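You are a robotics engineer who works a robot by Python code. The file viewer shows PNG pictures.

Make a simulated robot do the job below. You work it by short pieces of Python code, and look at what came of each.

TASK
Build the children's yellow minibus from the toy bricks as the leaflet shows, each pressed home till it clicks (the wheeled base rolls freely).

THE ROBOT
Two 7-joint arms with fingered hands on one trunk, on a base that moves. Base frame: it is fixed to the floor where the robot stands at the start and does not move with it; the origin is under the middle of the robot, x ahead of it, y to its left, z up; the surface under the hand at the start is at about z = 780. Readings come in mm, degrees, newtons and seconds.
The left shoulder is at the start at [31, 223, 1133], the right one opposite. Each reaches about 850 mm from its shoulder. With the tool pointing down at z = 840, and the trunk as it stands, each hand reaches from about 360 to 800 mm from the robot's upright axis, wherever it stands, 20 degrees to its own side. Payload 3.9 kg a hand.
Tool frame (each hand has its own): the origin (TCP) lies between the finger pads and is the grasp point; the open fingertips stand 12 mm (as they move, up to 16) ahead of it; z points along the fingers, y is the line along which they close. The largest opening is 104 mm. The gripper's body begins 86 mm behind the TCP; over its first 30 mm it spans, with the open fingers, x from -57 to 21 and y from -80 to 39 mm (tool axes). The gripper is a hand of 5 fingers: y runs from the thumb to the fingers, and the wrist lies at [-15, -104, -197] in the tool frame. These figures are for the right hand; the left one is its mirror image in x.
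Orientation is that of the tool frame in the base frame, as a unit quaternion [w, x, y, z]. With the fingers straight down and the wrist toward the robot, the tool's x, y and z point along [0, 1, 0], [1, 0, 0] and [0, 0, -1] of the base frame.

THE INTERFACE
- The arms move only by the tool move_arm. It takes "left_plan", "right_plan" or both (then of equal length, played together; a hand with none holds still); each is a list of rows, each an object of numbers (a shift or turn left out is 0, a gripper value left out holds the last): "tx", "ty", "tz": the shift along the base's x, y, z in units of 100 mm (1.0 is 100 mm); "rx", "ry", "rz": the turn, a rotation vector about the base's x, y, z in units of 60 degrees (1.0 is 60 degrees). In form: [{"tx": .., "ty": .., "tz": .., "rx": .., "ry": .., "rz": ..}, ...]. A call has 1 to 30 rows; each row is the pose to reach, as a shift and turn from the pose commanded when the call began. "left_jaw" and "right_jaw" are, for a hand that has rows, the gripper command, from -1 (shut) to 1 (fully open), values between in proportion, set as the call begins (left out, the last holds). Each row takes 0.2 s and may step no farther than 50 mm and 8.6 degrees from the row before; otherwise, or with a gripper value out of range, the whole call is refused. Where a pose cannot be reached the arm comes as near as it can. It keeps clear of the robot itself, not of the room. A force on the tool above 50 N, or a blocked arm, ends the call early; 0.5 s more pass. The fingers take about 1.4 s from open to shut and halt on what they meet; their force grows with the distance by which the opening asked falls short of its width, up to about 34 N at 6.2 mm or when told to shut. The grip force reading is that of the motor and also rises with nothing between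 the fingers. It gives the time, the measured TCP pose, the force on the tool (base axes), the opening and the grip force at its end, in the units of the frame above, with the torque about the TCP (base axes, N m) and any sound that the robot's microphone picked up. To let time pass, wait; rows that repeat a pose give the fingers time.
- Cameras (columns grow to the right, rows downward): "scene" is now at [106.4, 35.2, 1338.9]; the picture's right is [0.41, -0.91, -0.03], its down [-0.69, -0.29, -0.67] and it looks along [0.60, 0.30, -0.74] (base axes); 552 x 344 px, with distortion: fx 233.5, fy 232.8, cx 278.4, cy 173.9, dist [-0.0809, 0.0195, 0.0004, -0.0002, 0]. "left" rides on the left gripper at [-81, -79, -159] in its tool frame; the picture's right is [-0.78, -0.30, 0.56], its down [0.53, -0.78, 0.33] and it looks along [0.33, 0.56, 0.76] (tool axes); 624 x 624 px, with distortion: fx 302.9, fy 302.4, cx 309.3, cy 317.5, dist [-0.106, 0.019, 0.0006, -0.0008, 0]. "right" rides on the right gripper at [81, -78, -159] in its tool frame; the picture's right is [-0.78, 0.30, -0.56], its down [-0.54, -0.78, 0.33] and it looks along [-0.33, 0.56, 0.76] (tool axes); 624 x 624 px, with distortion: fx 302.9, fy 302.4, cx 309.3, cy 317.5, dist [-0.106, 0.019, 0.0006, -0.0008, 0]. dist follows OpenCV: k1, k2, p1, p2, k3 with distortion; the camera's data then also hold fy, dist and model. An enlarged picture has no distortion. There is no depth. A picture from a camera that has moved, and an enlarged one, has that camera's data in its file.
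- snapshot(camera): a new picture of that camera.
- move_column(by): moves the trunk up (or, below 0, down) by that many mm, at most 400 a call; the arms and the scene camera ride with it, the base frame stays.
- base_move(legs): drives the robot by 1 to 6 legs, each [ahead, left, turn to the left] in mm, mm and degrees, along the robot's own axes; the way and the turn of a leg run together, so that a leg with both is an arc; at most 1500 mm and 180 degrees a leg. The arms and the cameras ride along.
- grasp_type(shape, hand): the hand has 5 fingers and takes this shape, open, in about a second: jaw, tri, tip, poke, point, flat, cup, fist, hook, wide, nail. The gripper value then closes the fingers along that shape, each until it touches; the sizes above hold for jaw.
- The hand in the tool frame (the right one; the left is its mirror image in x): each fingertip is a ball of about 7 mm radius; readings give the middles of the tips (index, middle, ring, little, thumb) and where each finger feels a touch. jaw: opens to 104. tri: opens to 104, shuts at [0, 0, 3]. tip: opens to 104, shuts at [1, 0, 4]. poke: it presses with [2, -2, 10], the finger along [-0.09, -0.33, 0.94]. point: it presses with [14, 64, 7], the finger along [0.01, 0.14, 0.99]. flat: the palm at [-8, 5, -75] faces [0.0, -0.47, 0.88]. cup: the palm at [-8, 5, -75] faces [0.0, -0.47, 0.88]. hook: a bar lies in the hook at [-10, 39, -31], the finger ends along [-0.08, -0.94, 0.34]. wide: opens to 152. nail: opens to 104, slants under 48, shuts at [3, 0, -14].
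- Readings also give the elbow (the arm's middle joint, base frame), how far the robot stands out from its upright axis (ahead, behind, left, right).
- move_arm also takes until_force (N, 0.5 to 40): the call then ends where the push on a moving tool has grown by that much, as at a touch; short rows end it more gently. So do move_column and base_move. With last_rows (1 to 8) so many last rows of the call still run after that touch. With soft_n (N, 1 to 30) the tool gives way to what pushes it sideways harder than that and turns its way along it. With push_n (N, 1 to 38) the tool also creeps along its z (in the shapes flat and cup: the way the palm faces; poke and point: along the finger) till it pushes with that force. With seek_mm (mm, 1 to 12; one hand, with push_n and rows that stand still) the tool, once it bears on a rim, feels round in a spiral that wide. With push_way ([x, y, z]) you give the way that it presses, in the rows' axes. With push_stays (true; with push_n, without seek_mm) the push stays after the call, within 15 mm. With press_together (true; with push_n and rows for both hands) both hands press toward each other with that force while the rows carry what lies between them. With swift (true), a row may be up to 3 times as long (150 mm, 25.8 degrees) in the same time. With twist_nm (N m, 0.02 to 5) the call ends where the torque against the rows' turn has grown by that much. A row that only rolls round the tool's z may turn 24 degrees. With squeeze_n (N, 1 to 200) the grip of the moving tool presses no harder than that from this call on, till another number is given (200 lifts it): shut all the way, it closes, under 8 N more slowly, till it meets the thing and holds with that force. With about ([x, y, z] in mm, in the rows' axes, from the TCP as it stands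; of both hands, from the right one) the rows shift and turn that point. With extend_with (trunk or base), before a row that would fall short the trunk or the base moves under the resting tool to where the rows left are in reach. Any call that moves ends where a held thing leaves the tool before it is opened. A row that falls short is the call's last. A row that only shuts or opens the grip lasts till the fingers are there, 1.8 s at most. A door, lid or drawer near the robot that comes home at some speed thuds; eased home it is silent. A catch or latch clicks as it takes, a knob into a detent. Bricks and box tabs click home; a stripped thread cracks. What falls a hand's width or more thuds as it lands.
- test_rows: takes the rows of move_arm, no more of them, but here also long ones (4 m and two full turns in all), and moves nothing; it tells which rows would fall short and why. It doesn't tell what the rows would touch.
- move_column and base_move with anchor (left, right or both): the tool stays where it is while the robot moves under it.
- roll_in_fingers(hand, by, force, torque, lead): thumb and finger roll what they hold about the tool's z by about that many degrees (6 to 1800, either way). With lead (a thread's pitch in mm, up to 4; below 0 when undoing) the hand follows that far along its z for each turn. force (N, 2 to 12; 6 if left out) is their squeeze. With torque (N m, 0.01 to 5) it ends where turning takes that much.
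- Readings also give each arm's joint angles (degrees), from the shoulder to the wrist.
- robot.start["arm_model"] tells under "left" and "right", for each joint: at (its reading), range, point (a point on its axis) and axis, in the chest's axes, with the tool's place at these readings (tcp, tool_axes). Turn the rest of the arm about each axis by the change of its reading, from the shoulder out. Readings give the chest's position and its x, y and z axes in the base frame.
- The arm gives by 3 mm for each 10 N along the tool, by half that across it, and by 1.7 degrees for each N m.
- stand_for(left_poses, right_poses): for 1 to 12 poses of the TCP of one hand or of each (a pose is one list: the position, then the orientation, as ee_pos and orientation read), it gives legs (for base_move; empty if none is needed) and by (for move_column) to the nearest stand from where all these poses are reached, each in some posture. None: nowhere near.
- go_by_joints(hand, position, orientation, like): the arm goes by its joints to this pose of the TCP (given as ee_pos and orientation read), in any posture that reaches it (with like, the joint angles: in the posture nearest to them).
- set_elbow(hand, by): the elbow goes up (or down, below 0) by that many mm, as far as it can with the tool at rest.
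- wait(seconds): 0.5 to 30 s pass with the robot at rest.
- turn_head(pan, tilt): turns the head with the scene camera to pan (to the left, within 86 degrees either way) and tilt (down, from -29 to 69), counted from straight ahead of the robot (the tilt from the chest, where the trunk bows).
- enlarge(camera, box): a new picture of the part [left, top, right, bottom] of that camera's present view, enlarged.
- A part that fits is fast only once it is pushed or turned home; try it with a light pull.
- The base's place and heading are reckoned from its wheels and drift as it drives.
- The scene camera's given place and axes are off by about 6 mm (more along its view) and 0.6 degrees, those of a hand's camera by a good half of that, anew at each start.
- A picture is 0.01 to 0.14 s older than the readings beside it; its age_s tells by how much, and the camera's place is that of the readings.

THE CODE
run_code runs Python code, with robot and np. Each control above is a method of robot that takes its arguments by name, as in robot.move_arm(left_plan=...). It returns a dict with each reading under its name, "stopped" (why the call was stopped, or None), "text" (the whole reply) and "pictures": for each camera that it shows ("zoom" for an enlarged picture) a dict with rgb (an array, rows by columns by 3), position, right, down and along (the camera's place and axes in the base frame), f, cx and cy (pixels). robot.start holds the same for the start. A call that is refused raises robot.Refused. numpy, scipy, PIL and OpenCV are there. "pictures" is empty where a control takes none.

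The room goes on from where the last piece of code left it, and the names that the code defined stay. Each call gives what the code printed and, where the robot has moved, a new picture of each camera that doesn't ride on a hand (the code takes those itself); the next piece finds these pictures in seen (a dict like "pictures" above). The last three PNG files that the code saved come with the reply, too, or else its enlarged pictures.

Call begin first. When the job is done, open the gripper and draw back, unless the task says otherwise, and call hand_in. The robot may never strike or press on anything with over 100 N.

Request:
begin()

```text
The code runs in /workdir/runs/start0.
time_s: 0.0
left_ee_pos: [493.2, 181.6, 974.4]
left_orientation: [0.001, 0.707, 0.707, -0.001]
left_force: [0.1, 0.3, 0.1]
left_ft_torque: [0.0, -0.03, 0.0]
left_grip_width: 103.8
left_gripper_force: 0.1
left_shape: jaw
left_fingertips: [[-6.0, 58.4, 2.7], [11.2, 59.0, 4.3], [28.2, 59.7, -0.2], [42.7, 56.3, -18.9], [0.4, -58.9, 2.2]]
left_joint angles: [70.8, 44.4, -53.3, 117.7, 50.0, -96.8, 57.0]
left_elbow: [260.6, 440.5, 1044.6]
right_ee_pos: [458.8, -233.4, 1049.0]
right_orientation: [0.0, 0.707, 0.707, -0.001]
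right_force: [0.3, 0.7, -0.4]
right_ft_torque: [-0.02, -0.04, 0.0]
right_grip_width: 103.5
right_gripper_force: 0.0
right_shape: jaw
right_fingertips: [[5.9, 58.4, 2.7], [-11.5, 58.7, 3.8], [-28.6, 58.7, -0.2], [-43.7, 57.4, -19.6], [0.2, -59.3, 1.4]]
right_joint angles: [73.7, 50.3, -40.3, 121.7, -118.8, 105.9, -128.2]
right_elbow: [242.3, -465.3, 1069.7]
trunk travel left (down, up): [-251.0, 141.0]
robot x, y, heading: [-1.5, -1.0, 0.0]
stands out: [570.0, 393.0, 517.0, 546.0]
chest position: [-7.5, 1.4, 1134.3]
chest axes: [[0.9973, 0.0, -0.0737], [0.0, 1.0, 0.0002], [0.0737, -0.0002, 0.9973]]
head pan, tilt: [24.3, 44.1]
at 0 s; pictures: scene
```

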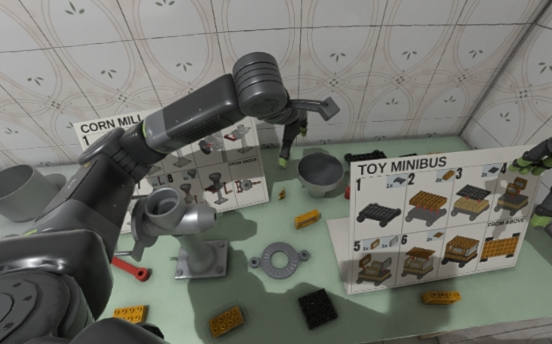

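```python
from PIL import Image
import cv2
def save(p,name,scale=1):
    im=Image.fromarray(p['rgb'].astype(np.uint8))
    if scale!=1: im=im.resize((int(im.width*scale),int(im.height*scale)),Image.LANCZOS)
    im.save(name)
r=robot.enlarge(camera='scene',box=[335,140,552,300])
print(r['text'])
p=r['pictures']['zoom']; print(p['rgb'].shape,{k:v for k,v in p.items() if k!='rgb'})
save(p,'a.png')
for c in ['left','right']:
    r=robot.snapshot(camera=c); p=r['pictures'][c]; save(p,c+'.png'); print({k:v for k,v in p.items() if k!='rgb'})
print(robot.start.keys())
```

```text
1.98 times; it has an f, cx and cy of its own
(347, 552, 3) {'position': array([ 106.4,   35.2, 1338.9]), 'right': array([ 0.4105, -0.9113, -0.0305]), 'down': array([-0.6857, -0.2865, -0.6691]), 'along': array([ 0.601 ,  0.2956, -0.7426]), 'f': 462.4, 'cx': -52.7, 'cy': 73.6, 'age_s': 0.04}
{'position': array([ 415.8,   98.1, 1131.4]), 'right': array([-0.2954, -0.7764, -0.5567]), 'down': array([-0.7769,  0.5343, -0.3328]), 'along': array([ 0.5559,  0.3342, -0.7611]), 'f': 302.9, 'cx': 309.3, 'cy': 317.5, 'fy': 302.4, 'dist': array([-0.106 ,  0.019 ,  0.0006, -0.0008,  0.    ]), 'model': 'radial', 'age_s': 0.052}
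{'position': array([ 381.5, -150.5, 1206.1]), 'right': array([ 0.2979, -0.7754,  0.5568]), 'down': array([-0.7756, -0.5366, -0.3323]), 'along': array([ 0.5565, -0.3329, -0.7613]), 'f': 302.9, 'cx': 309.3, 'cy': 317.5, 'fy': 302.4, 'dist': array([-0.106 ,  0.019 ,  0.0006, -0.0008,  0.    ]), 'model': 'radial', 'age_s': 0.053}
dict_keys(['stopped', 'text', 'time_s', 'left_ee_pos', 'left_orientation', 'left_force', 'left_ft_torque', 'left_grip_width', 'left_gripper_force', 'left_shape', 'left_fingertips', 'left_joint angles', 'left_elbow', 'right_ee_pos', 'right_orientation', 'right_force', 'right_ft_torque', 'right_grip_width', 'right_gripper_force', 'right_shape', 'right_fingertips', 'right_joint angles', 'right_elbow', 'trunk travel left (down, up)', 'robot x, y, heading', 'stands out', 'chest position', 'chest axes', 'head pan, tilt', 'pictures', 'arm_model'])
at 0 s; pictures: a.png, left.png, right.png
```

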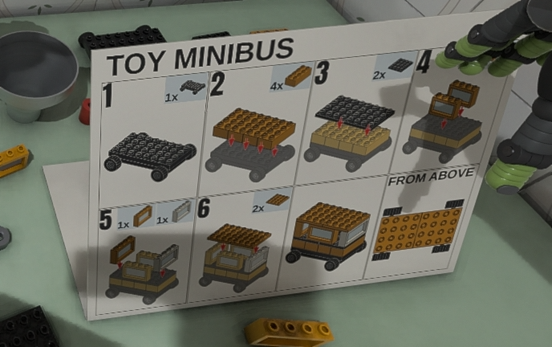

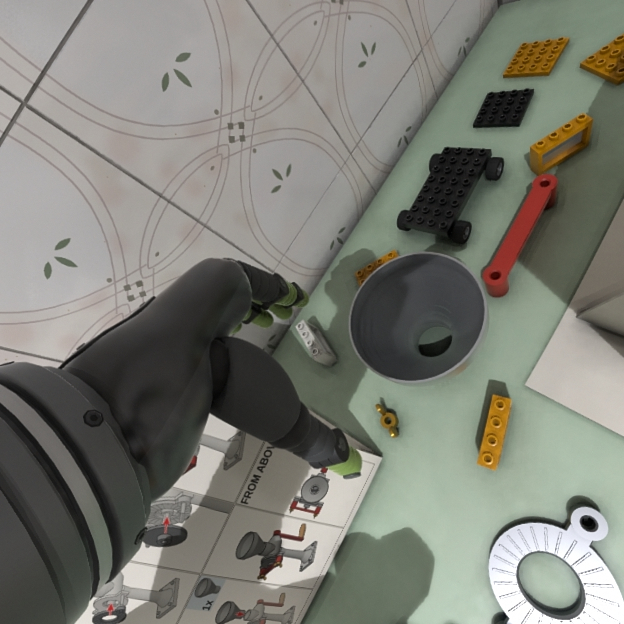

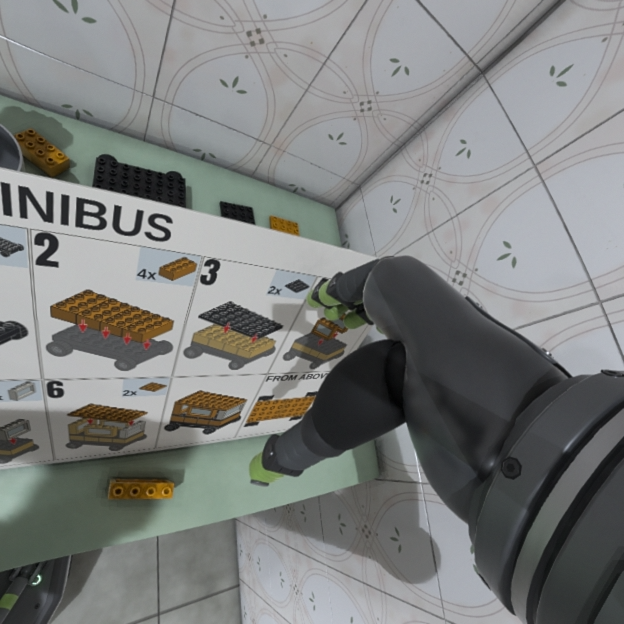

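```python
def zoom(cam,box,name=None,scale=1):
    r=robot.enlarge(camera=cam,box=box); p=r['pictures']['zoom']
    if name: save(p,name,scale)
    return p
zoom('right',[20,230,200,410],'a.png',1.4)
zoom('right',[170,240,350,420],'b.png',1.4)
zoom('right',[0,330,180,510],'c.png',1.4)
```

```text
at 0 s; pictures: a.png, b.png, c.png
```

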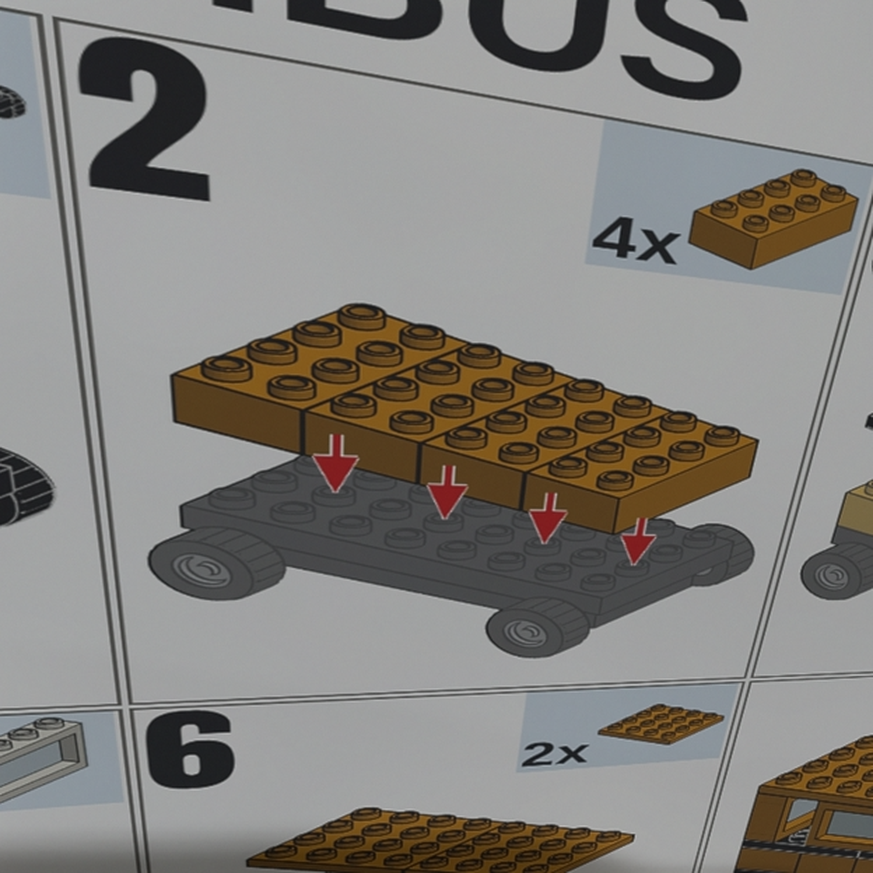

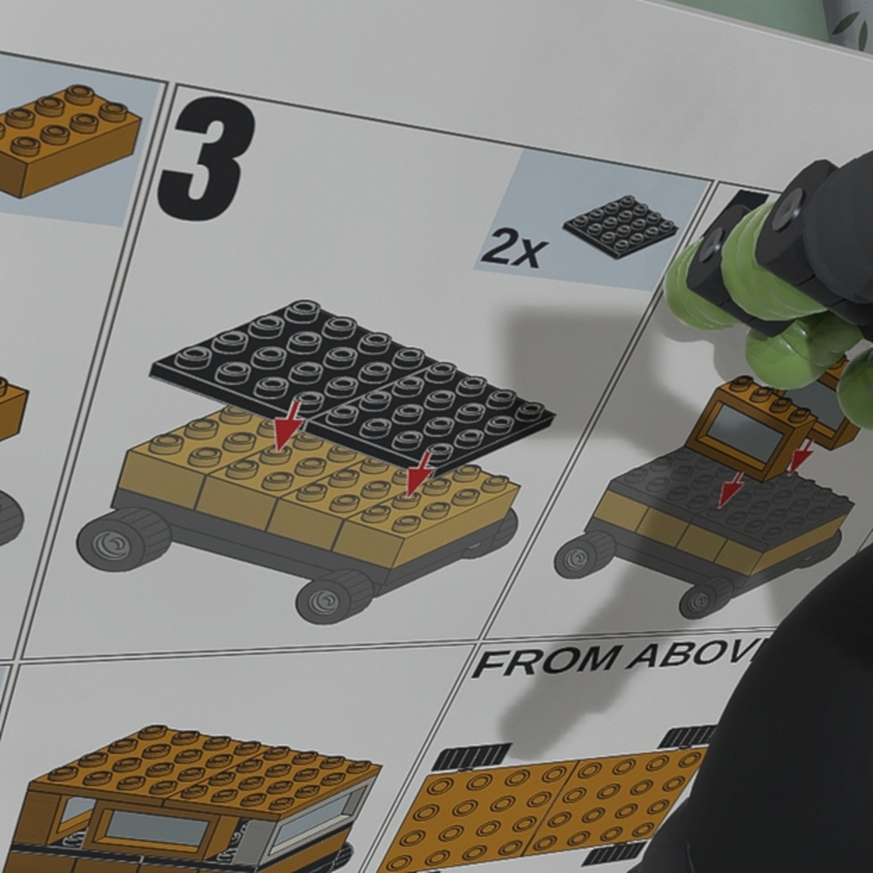

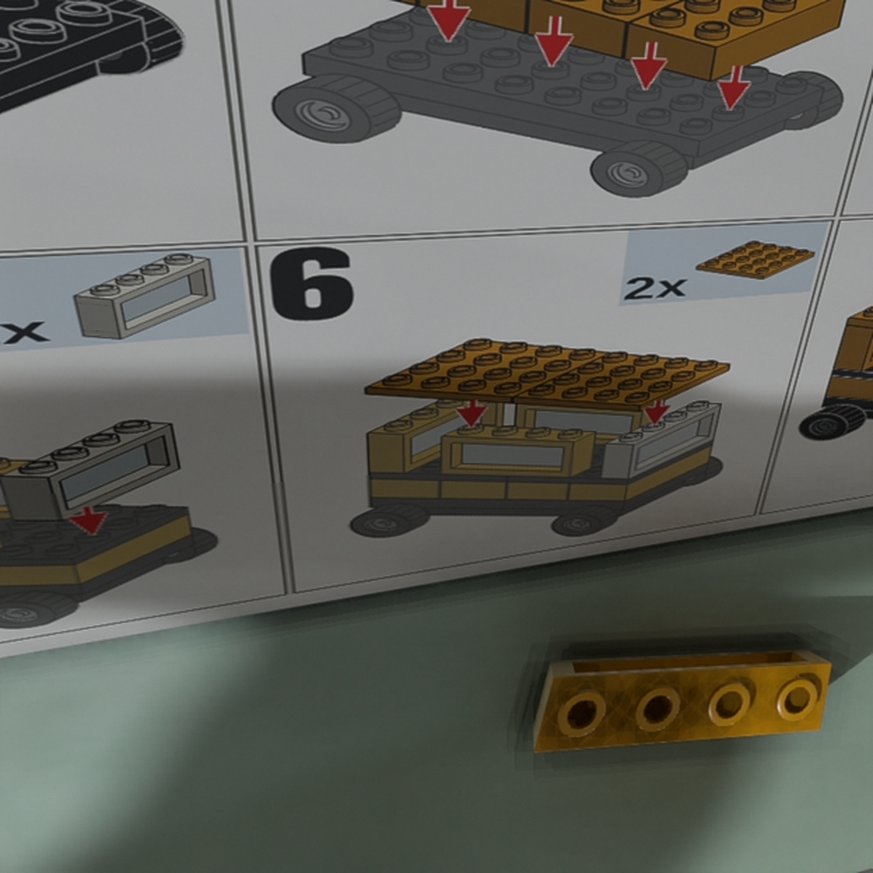

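```python
zoom('scene',[470,155,552,225],'a.png',1.8)
zoom('scene',[345,225,445,295],'b.png',1.8)
zoom('scene',[430,212,530,282],'c.png',1.8)
```

```text
at 0 s; pictures: a.png, b.png, c.png
```

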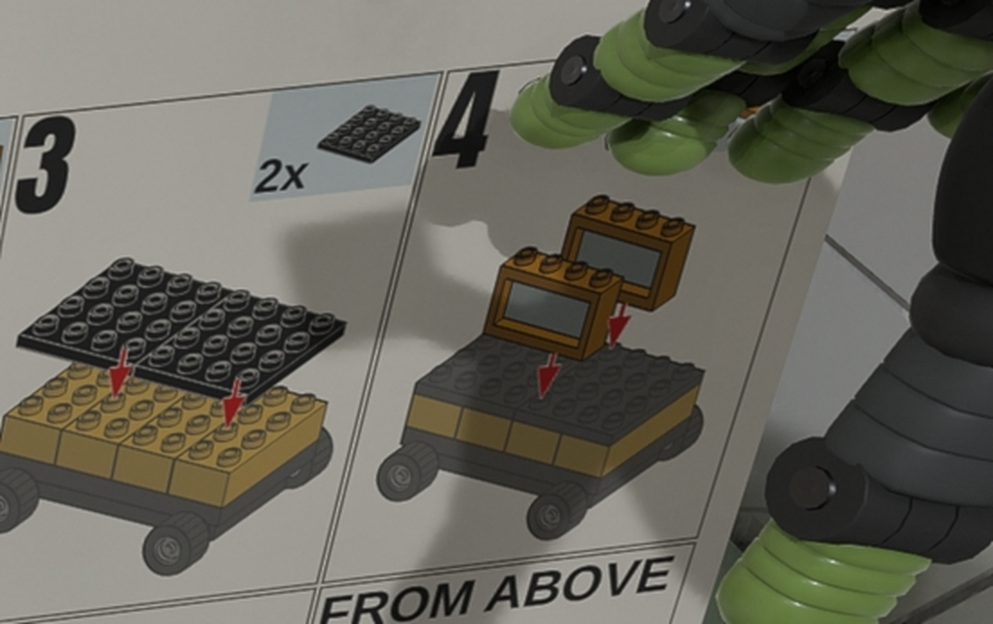

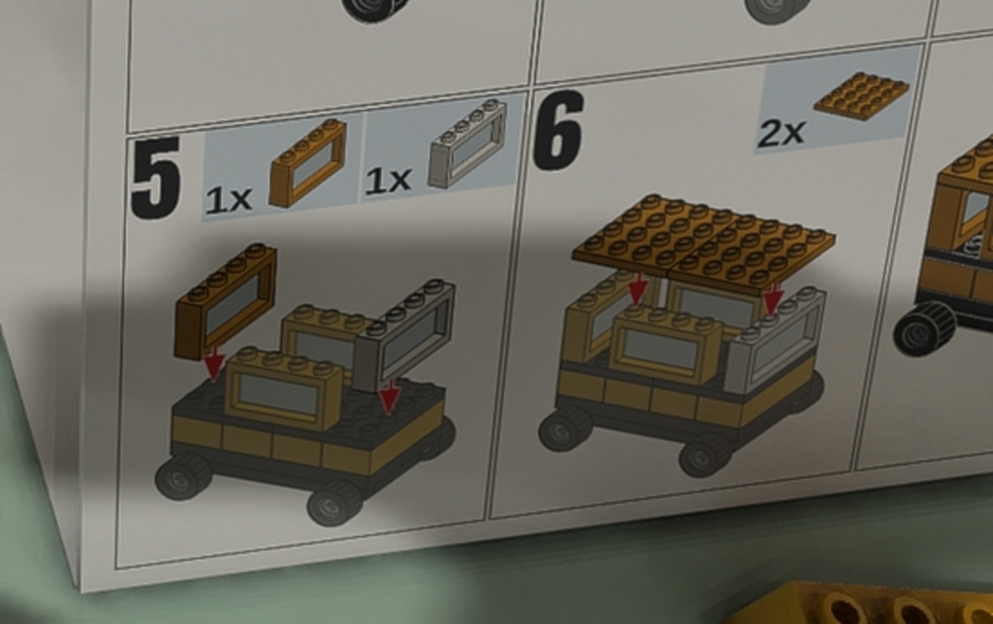

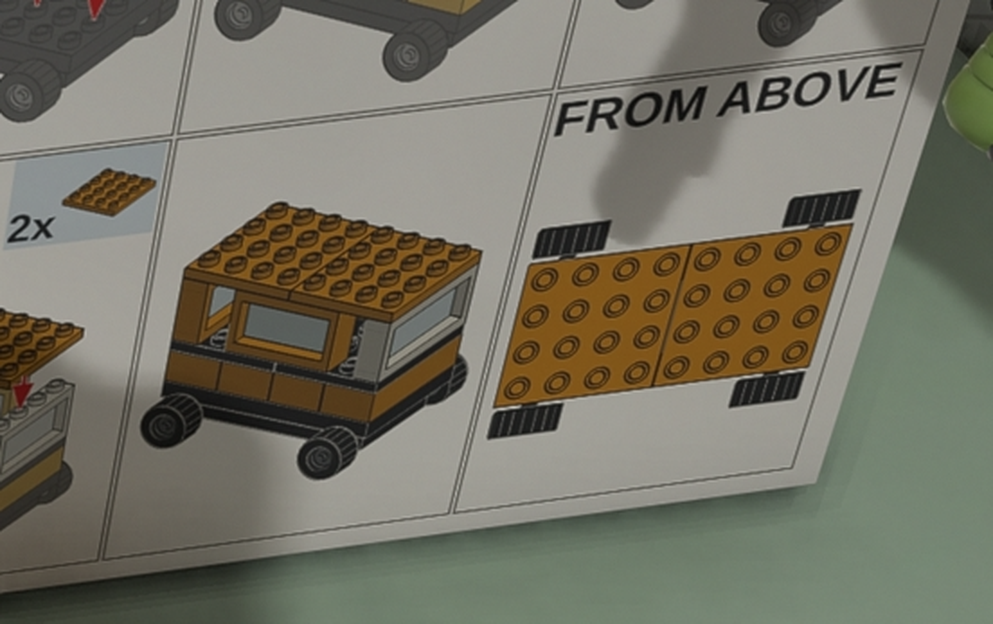

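```python
from scipy.spatial.transform import Rotation as Rot
np.set_printoptions(precision=2,suppress=True,linewidth=160)
def K_of(p):
    return np.array([[p['f'],0,p['cx']],[0,p.get('fy',p['f']),p['cy']],[0,0,1.]])
def D_of(p):
    return np.array(p['dist'],float) if 'dist' in p and p['dist'] is not None else np.zeros(5)
def Rc(p):
    M=np.array([p['right'],p['down'],p['along']],float)
    u,s,vt=np.linalg.svd(M); return u@vt
def ray(p,uv):
    uv=np.array(uv,float).reshape(-1,1,2)
    n=cv2.undistortPointsIter(uv,K_of(p),D_of(p),None,None,(3,50,1e-9)).reshape(-1,2)
    d=np.c_[n,np.ones(len(n))]@Rc(p)
    return d/np.linalg.norm(d,axis=1)[:,None]
def hit(p,uv,z):
    d=ray(p,uv); o=np.array(p['position'],float)
    t=(z-o[2])/d[:,2]
    return (o+d*t[:,None]).squeeze()
def proj(p,X):
    X=np.array(X,float).reshape(-1,3)
    c=(X-p['position'])@Rc(p).T
    x=c[:,0]/c[:,2]; y=c[:,1]/c[:,2]
    k1,k2,p1,p2,k3=D_of(p); r2=x*x+y*y
    s=1+k1*r2+k2*r2*r2+k3*r2**3
    xd=x*s+2*p1*x*y+p2*(r2+2*x*x); yd=y*s+p1*(r2+2*y*y)+2*p2*x*y
    K=K_of(p)
    uv=np.c_[K[0,0]*xd+K[0,2],K[1,1]*yd+K[1,2]]
    uv[(c[:,2]<=1)|(r2>3.5)]=-1e4
    return uv
def ortho(p,z,x0,x1,y0,y1,s=1.0,grid=50,name=None):
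    # image up = +x, image left = +y
    H=int((x1-x0)*s); W=int((y1-y0)*s)
    xs=x1-(np.arange(H)+.5)/s; ys=y1-(np.arange(W)+.5)/s
    XX,YY=np.meshgrid(xs,ys,indexing='ij')
    uv=proj(p,np.c_[XX.ravel(),YY.ravel(),np.full(XX.size,z)]).astype(np.float32)
    im=cv2.remap(p['rgb'].astype(np.uint8),uv[:,0].reshape(H,W),uv[:,1].reshape(H,W),cv2.INTER_CUBIC)
    im=np.ascontiguousarray(im)
    if grid:
        for x in np.arange(np.ceil(x0/grid)*grid,x1,grid):
            r=int((x1-x)*s); 
            im[r:r+1,:]=(im[r:r+1,:]*0.6+np.array([0,0,255])*0.4); cv2.putText(im,'%d'%x,(2,r-2),0,0.4,(255,0,0),1)
        for y in np.arange(np.ceil(y0/grid)*grid,y1,grid):
            c=int((y1-y)*s); 
            im[:,c:c+1]=(im[:,c:c+1]*0.6+np.array([0,0,255])*0.4); cv2.putText(im,'%d'%y,(c+2,12),0,0.4,(255,0,0),1)
    if name: Image.fromarray(im).save(name)
    return im
def snap(c): return robot.snapshot(camera=c)['pictures'][c]
r=robot.turn_head(pan=0,tilt=55); p0=snap('scene'); save(p0,'a.png',2)
r=robot.turn_head(pan=50,tilt=50); p1=snap('scene'); save(p1,'b.png',2)
r=robot.turn_head(pan=-35,tilt=50); p2=snap('scene'); save(p2,'c.png',2)
```

```text
at 5 s; pictures: scene, a.png, b.png, c.png
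```

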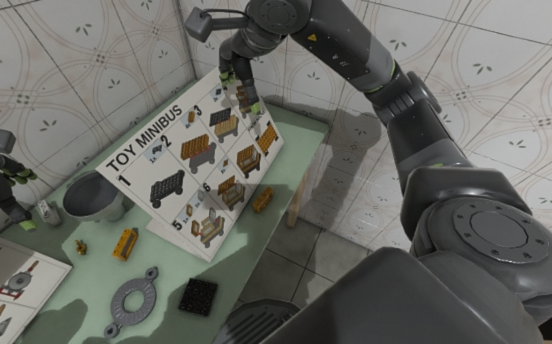

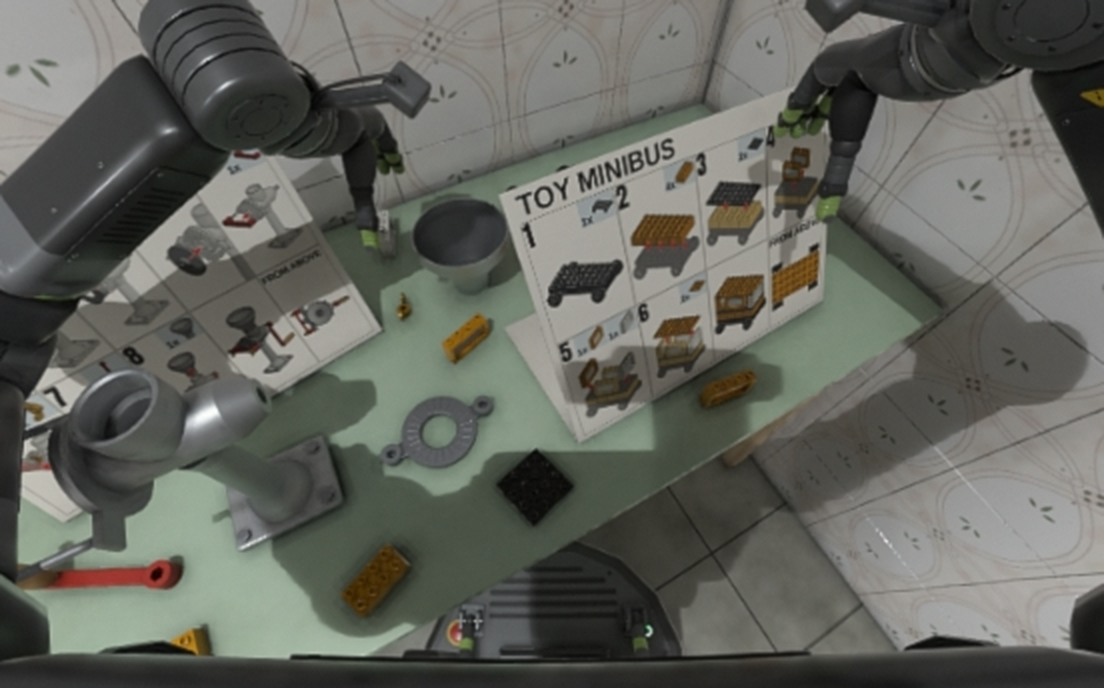

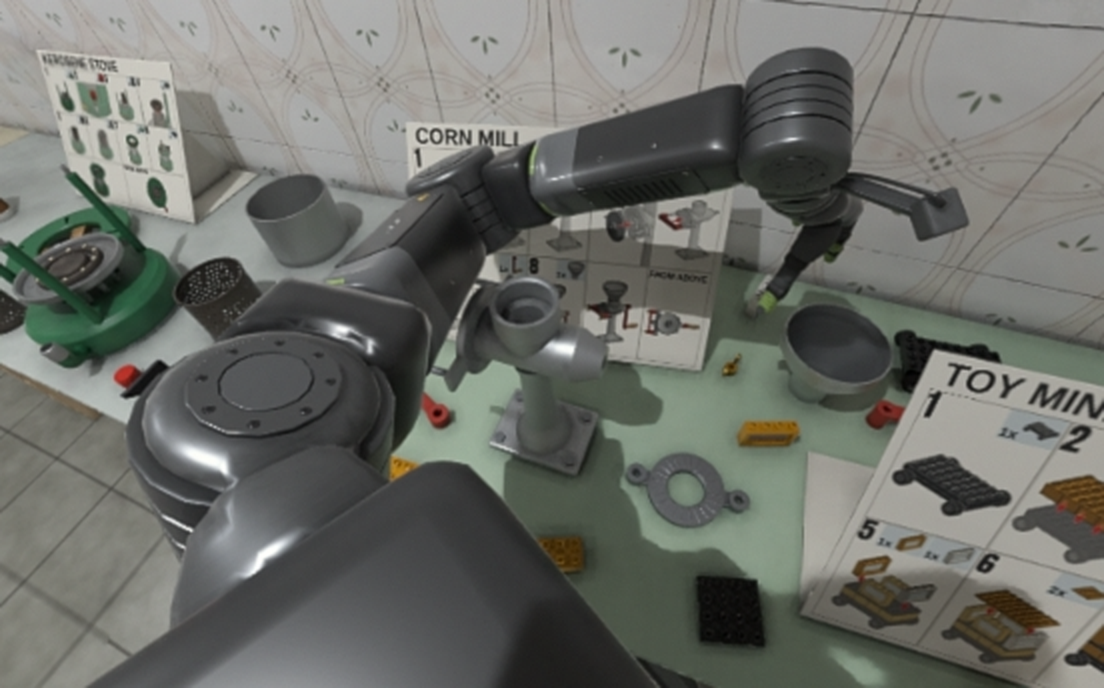

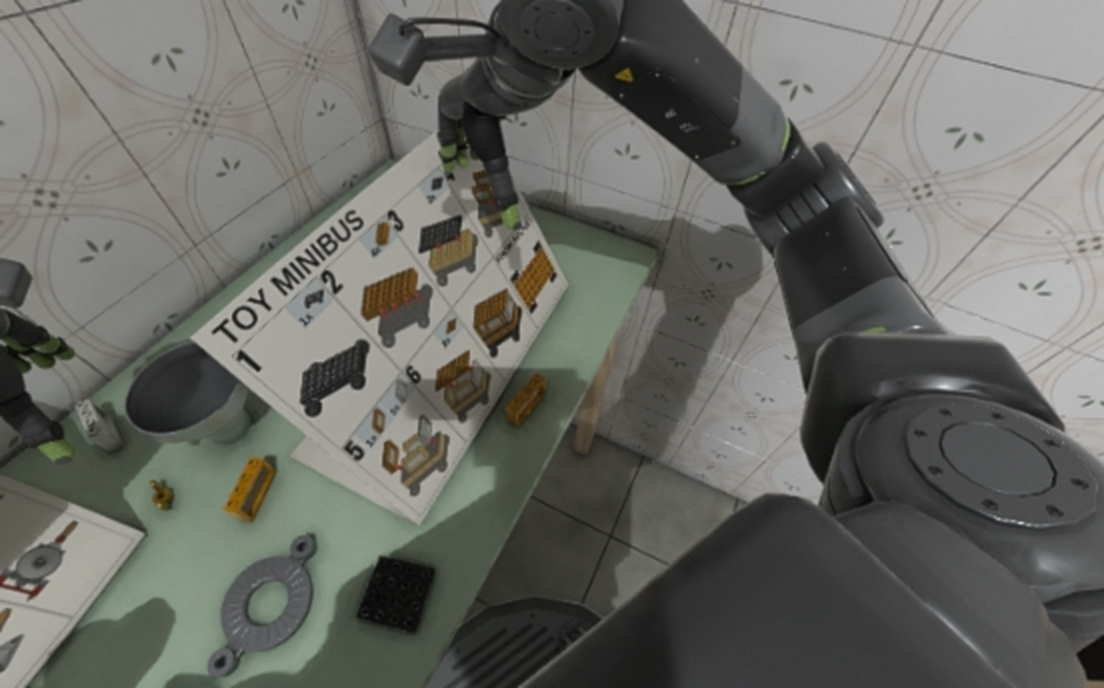

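```python
pl=snap('left'); pr=snap('right')
ortho(p0,780,0,1000,-600,700,0.8,100,'a.png')
ortho(pl,780,200,1000,-500,500,1,100,'b.png')
ortho(p1,780,0,1200,-300,1300,0.7,100,'c.png')
print()
```

```text
at 5 s; pictures: a.png, b.png, c.png
```

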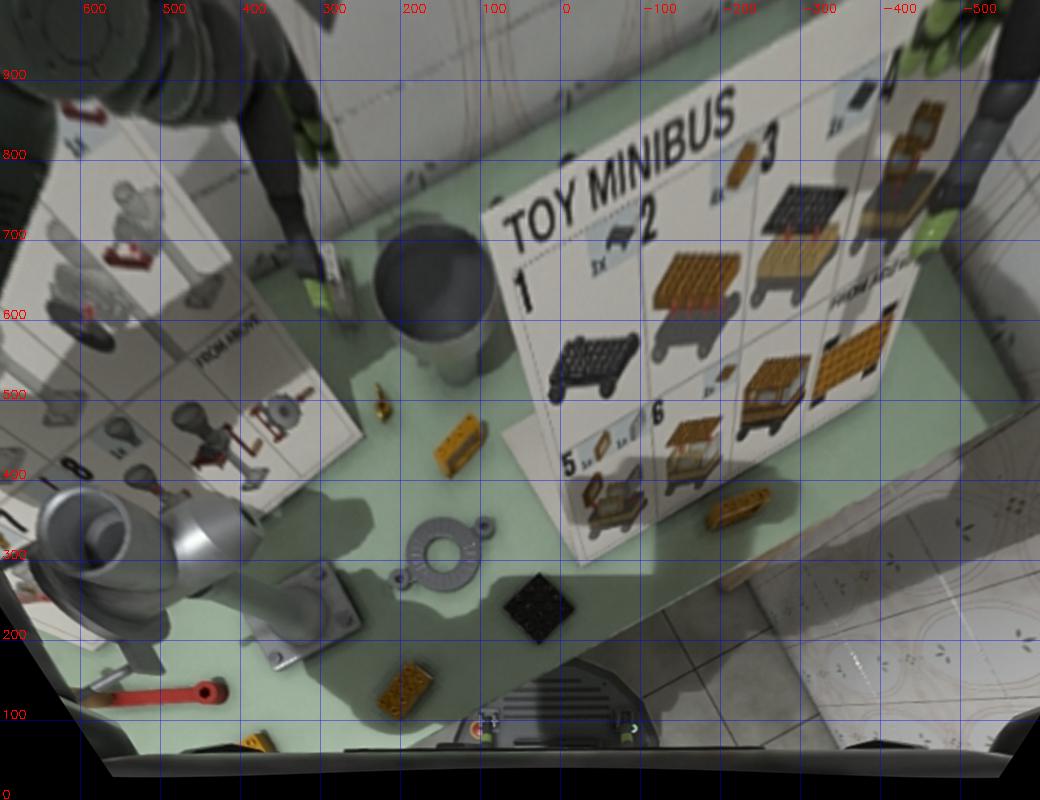

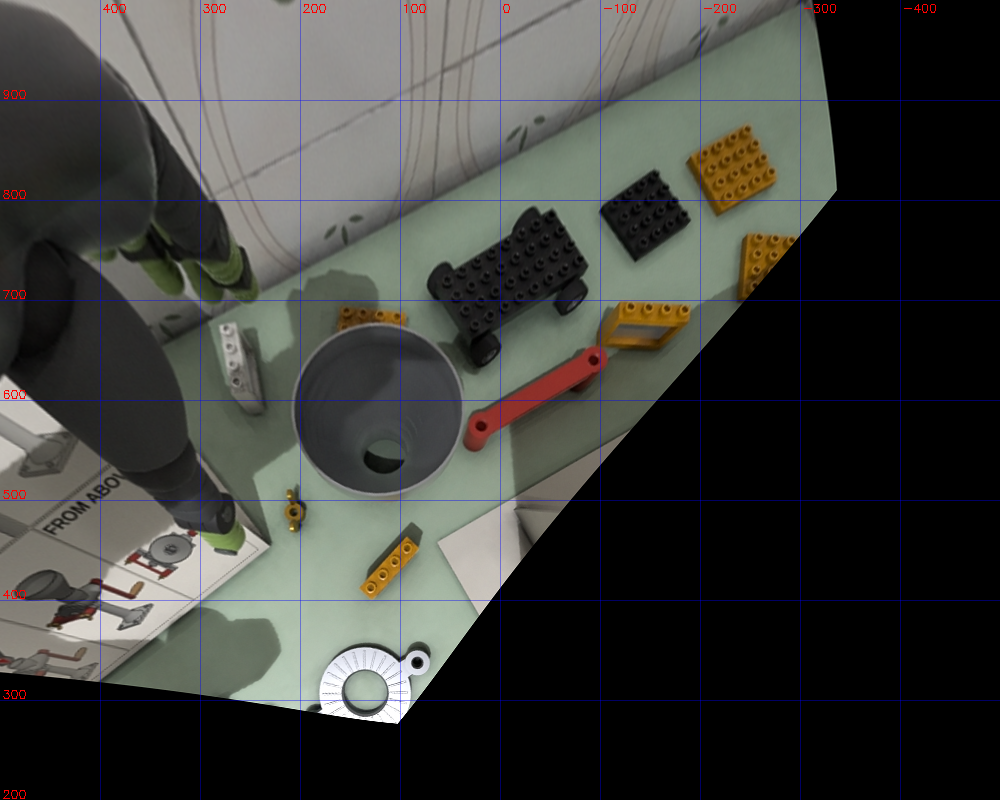

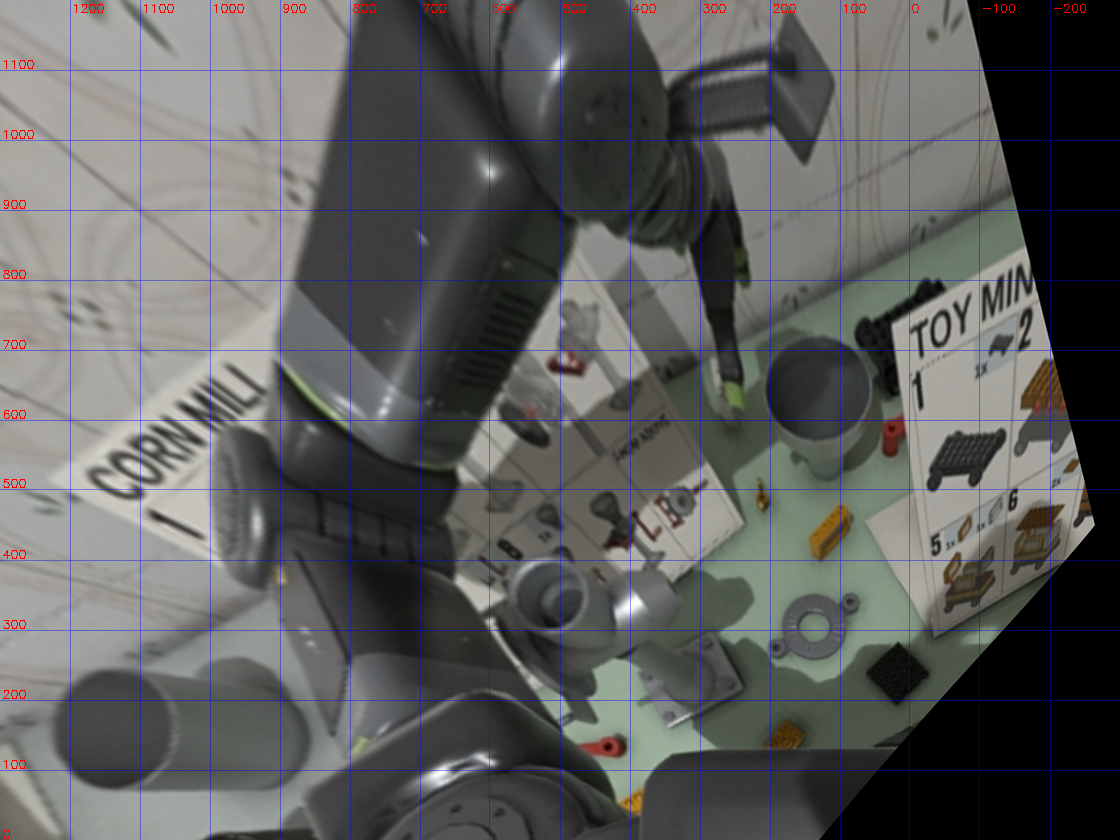

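```python
import time
print(robot.start['arm_model'])
r=robot.turn_head(pan=28,tilt=0); save(snap('scene'),'a.png',1.6)
r=robot.turn_head(pan=-80,tilt=35); save(snap('scene'),'b.png',1.6)
r=robot.turn_head(pan=85,tilt=35); save(snap('scene'),'c.png',1.6)
r=robot.turn_head(pan=20,tilt=50)
```

```text
{'left': {'at': [70.85, 44.44, -53.31, 117.75, 49.99, -96.83, 56.99], 'range': [[-66.0, 170.0], [-23.0, 147.0], [-147.0, 147.0], [2.0, 144.0], [-164.0, 164.0], [-115.0, 115.0], [-172.0, 172.0]], 'point': [[38.4, 153.8, 0.5], [38.4, 223.3, 0.5], [104.8, 292.1, -22.4], [274.0, 441.2, -68.4], [324.5, 367.7, -25.8], [392.0, 196.5, 66.0], [428.2, 196.4, 24.6]], 'axis': [[0.0, -1.0, 0.0002], [0.3269, 0.0002, 0.9451], [-0.6748, -0.7001, 0.2335], [0.1333, -0.4268, -0.8945], [-0.3282, 0.8326, -0.4462], [-0.6306, -0.5448, -0.5527], [-0.6592, 0.0002, 0.7519]], 'slides': [False, False, False, False, False, False, False], 'tcp': [510.7, 181.4, -123.0], 'tool_axes': [[0.0001, 1.0, -0.0002], [0.9973, -0.0001, 0.074], [0.074, -0.0002, -0.9973]]}, 'right': {'at': [73.73, 50.31, -40.34, 121.67, -118.79, 105.94, -128.2], 'range': [[-66.0, 170.0], [-23.0, 147.0], [-147.0, 147.0], [2.0, 144.0], [-164.0, 164.0], [-115.0, 115.0], [-172.0, 172.0]], 'point': [[38.4, -153.3, 0.6], [38.4, -222.8, 0.6], [98.7, -298.5, -16.9], [253.2, -466.7, -45.8], [296.6, -402.3, 15.2], [351.3, -246.8, 138.2], [387.6, -246.8, 96.9]], 'axis': [[0.0, -1.0, 0.0002], [-0.2788, -0.0002, -0.9603], [0.6133, -0.7696, -0.1779], [-0.3828, -0.4866, 0.7853], [0.266, 0.756, 0.5981], [-0.591, 0.6181, -0.5183], [0.6592, -0.0003, -0.752]], 'slides': [False, False, False, False, False, False, False], 'tcp': [470.0, -231.9, -50.8], 'tool_axes': [[-0.0002, 1.0, -0.0005], [0.9973, 0.0002, 0.0739], [0.0739, -0.0005, -0.9973]]}}
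at 14 s; pictures: scene, a.png, b.png, c.png
```

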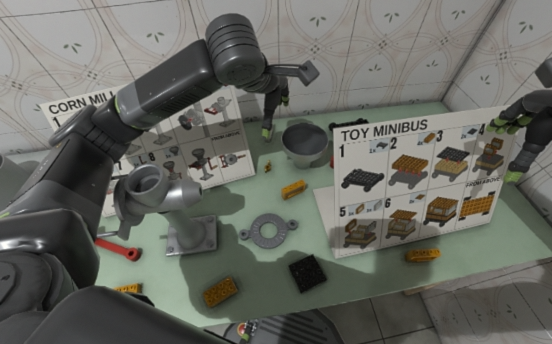

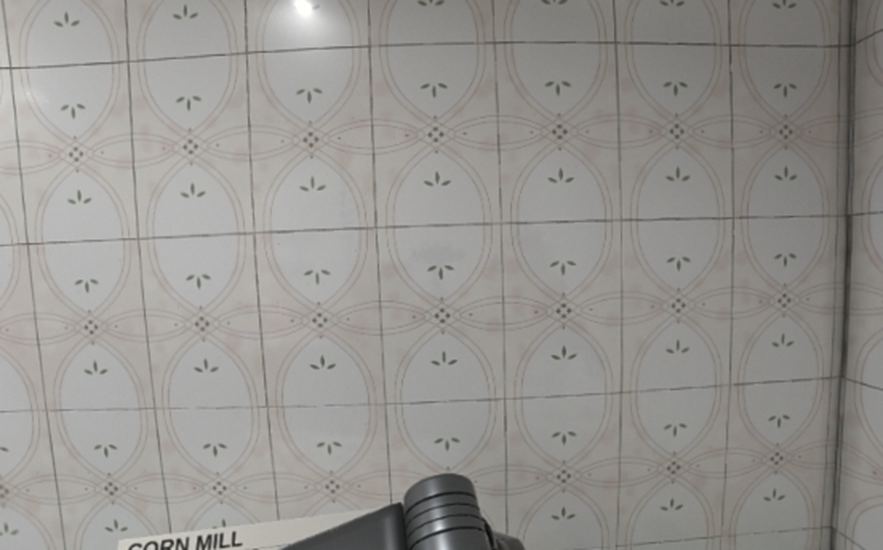

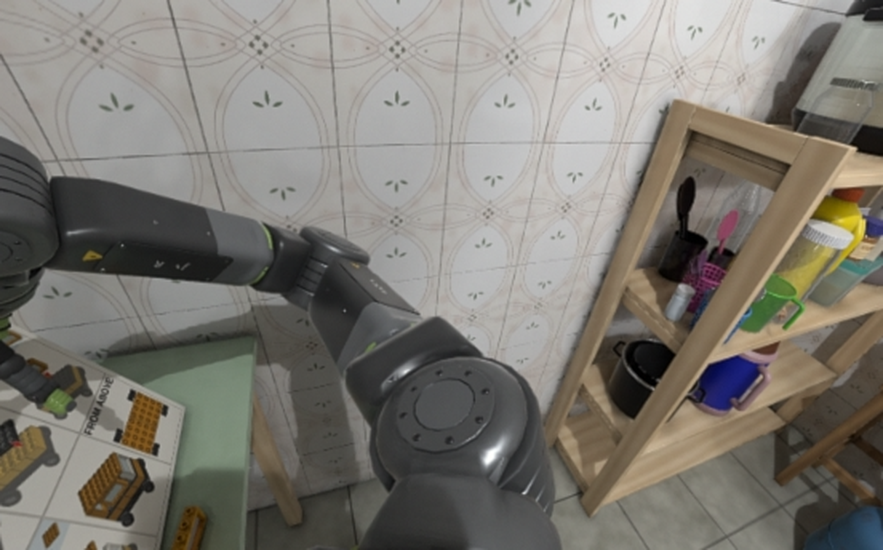

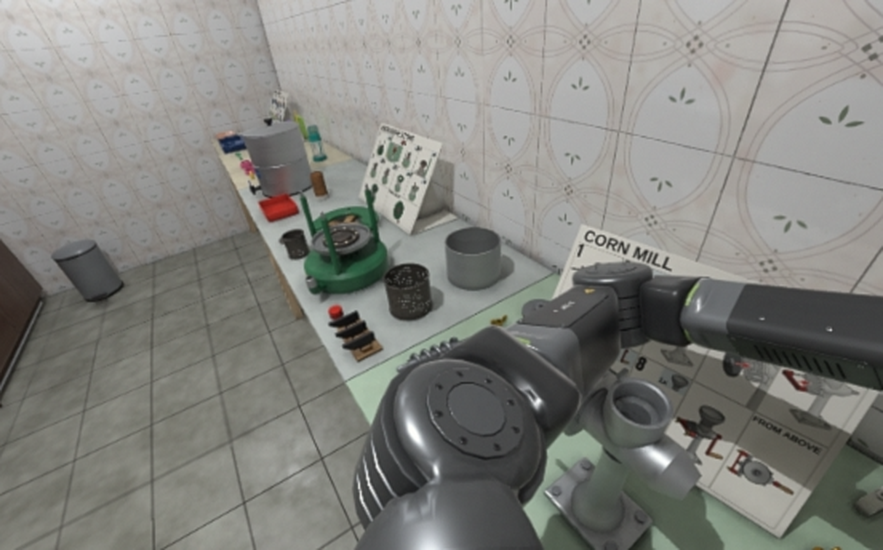

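```python
S={}
def upd(r):
    global S
    S=r; return r
def q2R(q): return Rot.from_quat([q[1],q[2],q[3],q[0]]).as_matrix()
def R2q(R):
    q=Rot.from_matrix(R).as_quat(); return [float(q[3]),float(q[0]),float(q[1]),float(q[2])]
def pose(h,r=None):
    r=r or S
    return np.array(r[h+'_ee_pos'],float),q2R(r[h+'_orientation'])
r=upd(robot.move_column(by=135)); print(r['text'])
pl=snap('left'); pr=snap('right'); save(pl,'a.png',1.5); save(pr,'b.png',1.5)
```

```text
time_s: 15.8
left_ee_pos: [493.9, 179.7, 1107.5]
left_orientation: [-0.002, 0.707, 0.707, -0.002]
left_force: [0.0, -0.4, 0.2]
left_ft_torque: [-0.02, -0.01, 0.01]
left_grip_width: 103.8
left_gripper_force: 0.0
left_shape: jaw
left_fingertips: [[-6.0, 58.4, 2.7], [11.2, 59.0, 4.3], [28.2, 59.7, -0.2], [42.7, 56.3, -18.9], [0.4, -58.9, 2.2]]
left_joint angles: [57.7, 36.2, -40.7, 113.1, 41.8, -102.3, 47.2]
left_elbow: [250.7, 404.8, 1141.9]
right_ee_pos: [460.2, -232.9, 1183.0]
right_orientation: [0.0, 0.707, 0.707, 0.002]
right_force: [-0.7, 0.2, 0.2]
right_ft_torque: [-0.02, -0.01, -0.02]
right_grip_width: 103.5
right_gripper_force: 0.1
right_shape: jaw
right_fingertips: [[5.9, 58.4, 2.7], [-11.5, 58.7, 3.8], [-28.6, 58.7, -0.2], [-43.7, 57.4, -19.6], [0.2, -59.3, 1.4]]
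right_joint angles: [78.3, 54.0, -53.6, 117.9, -116.1, 96.7, -126.6]
right_elbow: [210.3, -476.8, 1241.0]
trunk travel left (down, up): [-386.0, 6.0]
robot x, y, heading: [-1.5, -1.0, 0.0]
stands out: [570.0, 304.0, 483.0, 556.0]
chest position: [-26.5, -1.1, 1271.1]
chest axes: [[1.0, 0.0, -0.0019], [0.0, 1.0, 0.0004], [0.0019, -0.0004, 1.0]]
head pan, tilt: [19.9, 50.0]
at 16 s; pictures: scene, a.png, b.png
```

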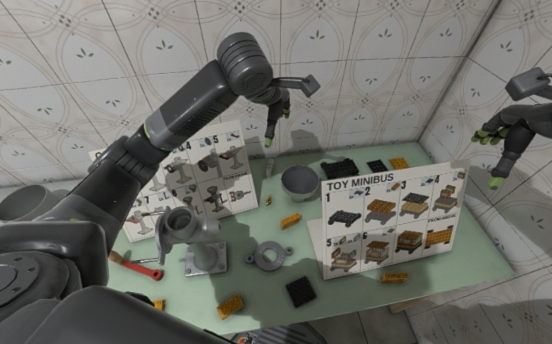

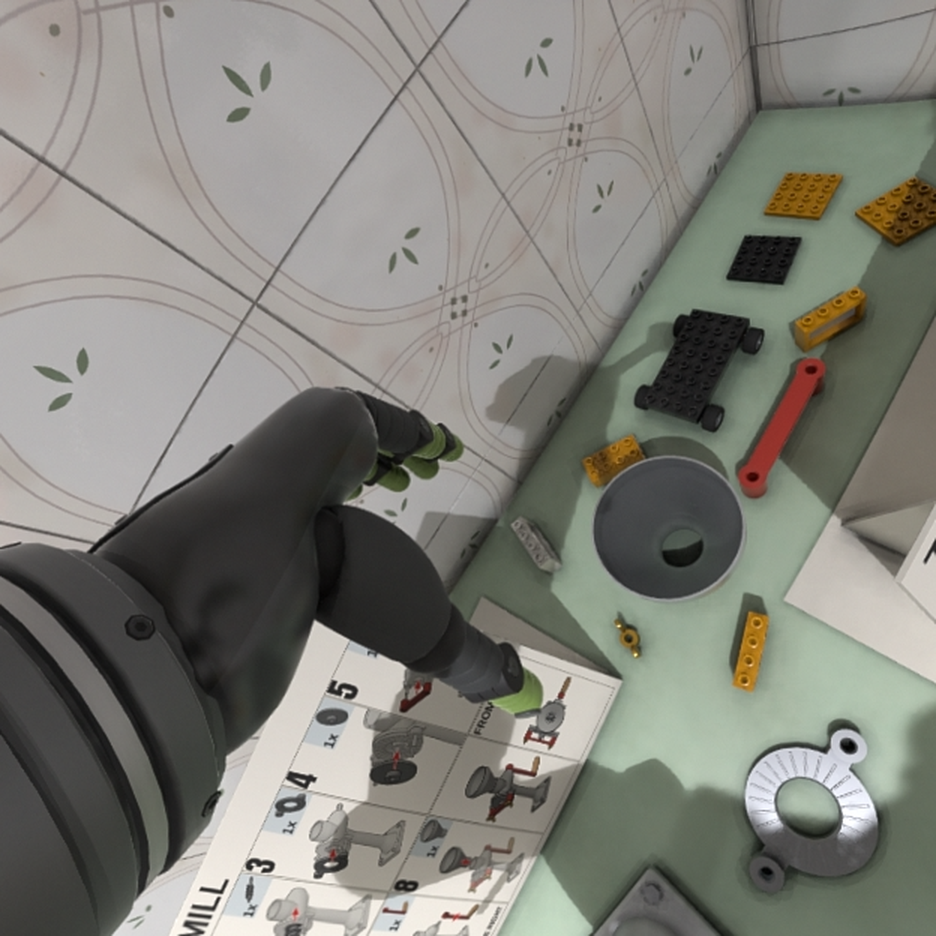

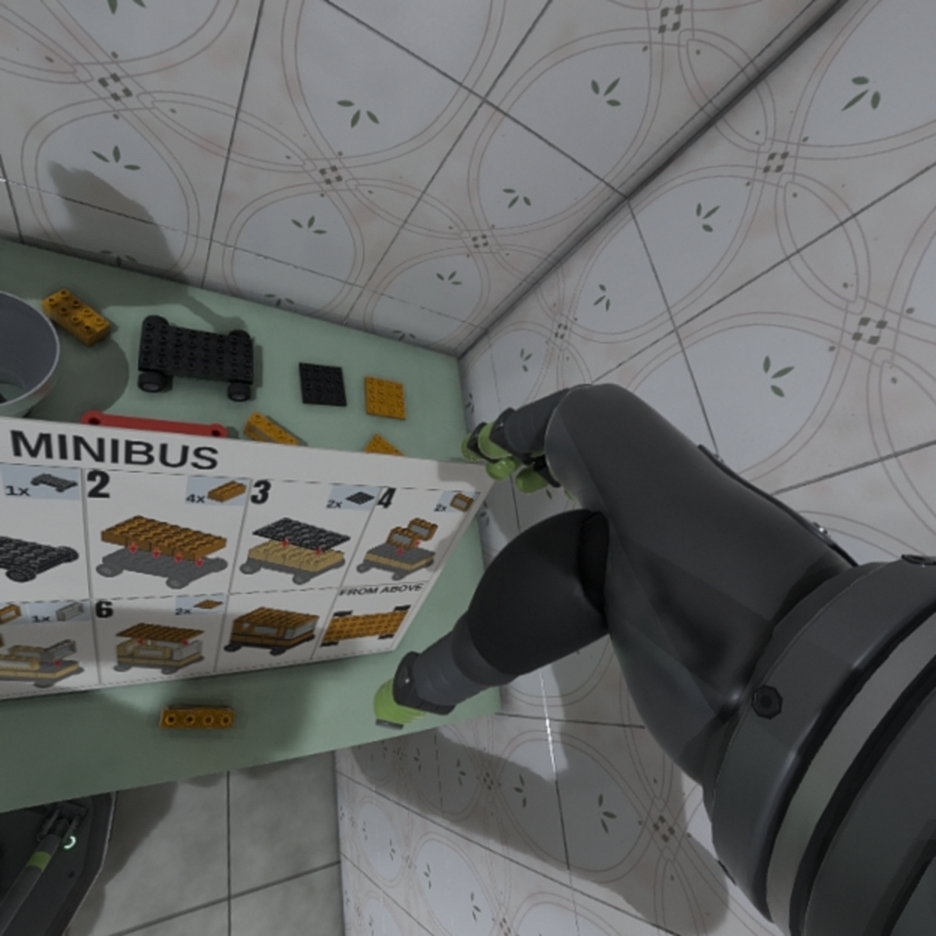

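```python
def rows_to(h,P,R,step=40,ang=7,start=None,minrows=1):
    p0,R0=start if start is not None else pose(h)
    d=np.array(P,float)-p0
    rv=Rot.from_matrix(R@R0.T).as_rotvec(degrees=True) if R is not None else np.zeros(3)
    n=int(max(minrows,np.ceil(np.linalg.norm(d)/step),np.ceil(np.linalg.norm(rv)/ang)))
    return [dict(tx=d[0]*k/n/100,ty=d[1]*k/n/100,tz=d[2]*k/n/100,rx=rv[0]*k/n/60,ry=rv[1]*k/n/60,rz=rv[2]*k/n/60) for k in range(1,n+1)]
def fl(rows): return [{k:float(v) for k,v in r.items()} for r in rows]
def brief(h,r=None):
    r=r or S
    p,R=pose(h,r)
    yaw=np.degrees(np.arctan2(R[1,1],R[0,1])); tilt=np.degrees(np.arccos(-R[2,2]))
    print(h,'t',r['time_s'],'p',p,'yaw %.1f tilt %.1f'%(yaw,tilt),'F',r[h+'_force'],'w',r[h+'_grip_width'],'g',r[h+'_gripper_force'],'elb',r[h+'_elbow'],'stop',r['stopped'])
    extra=[l for l in r['text'].split('\n') if not any(l.startswith(k) for k in robot.start.keys()) ]
    if extra: print('   >>',' | '.join(extra))
def move(h,P,R=None,step=40,ang=7,jaw=None,quiet=False,minrows=1,**kw):
    rows=fl(rows_to(h,P,R,step,ang,minrows=minrows))
    assert len(rows)<=30,len(rows)
    a={h+'_plan':rows}
    if jaw is not None: a[h+'_jaw']=float(jaw)
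    r=upd(robot.move_arm(**a,**kw))
    if not quiet or r['stopped']: brief(h)
    return r
def test(h,P,R=None):
    rows=fl(rows_to(h,P,R,40,7))
    r=robot.test_rows(**{h+'_plan':rows}); print(r['text']); return r
def Rdown(yaw,pitch=0,roll=0):
    # tool y (thumb->fingers) has heading yaw; pitch>0 leans fingers forward (z toward +y tool); roll about tool y
    R0=np.array([[0,1,0],[1,0,0],[0,0,-1.]]).T
    return Rot.from_euler('z',yaw,degrees=True).as_matrix()@R0@Rot.from_euler('xy',[-pitch,roll],degrees=True).as_matrix()
print(Rdown(0,20))
test('right',[640,-230,1200],Rdown(0))
```

```text
[[ 0.    0.94  0.34]
 [ 1.    0.    0.  ]
 [ 0.    0.34 -0.94]]
every row is in reach
right fingertips at the last pose, as now bent (base frame): [[696.0, -223.0, 1199.0], [697.0, -240.0, 1198.0], [697.0, -257.0, 1202.0], [695.0, -272.0, 1221.0], [579.0, -229.0, 1200.0]]
at 16 s; pictures: scene
```

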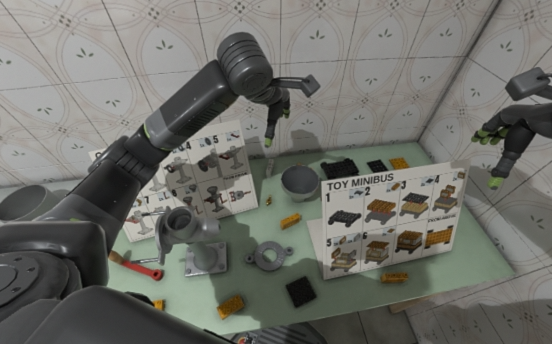

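```python
move('right',[660,-230,1190],Rdown(10))
pr2=snap('right'); save(pr2,'a.png',1.5)
ortho(pr2,780,300,1100,-600,300,1.1,100,'b.png');
```

```text
right t 18.1 p [ 657.2 -228.6 1190.5] yaw 10.2 tilt 0.3 F [-0.7, -0.7, 0.2] w 103.7 g 0.1 elb [301.3, -372.3, 1269.5] stop None
   >> right joints allow a turn about the tool's z of: [80.0, 0.0]
at 18 s; pictures: scene, a.png, b.png
```

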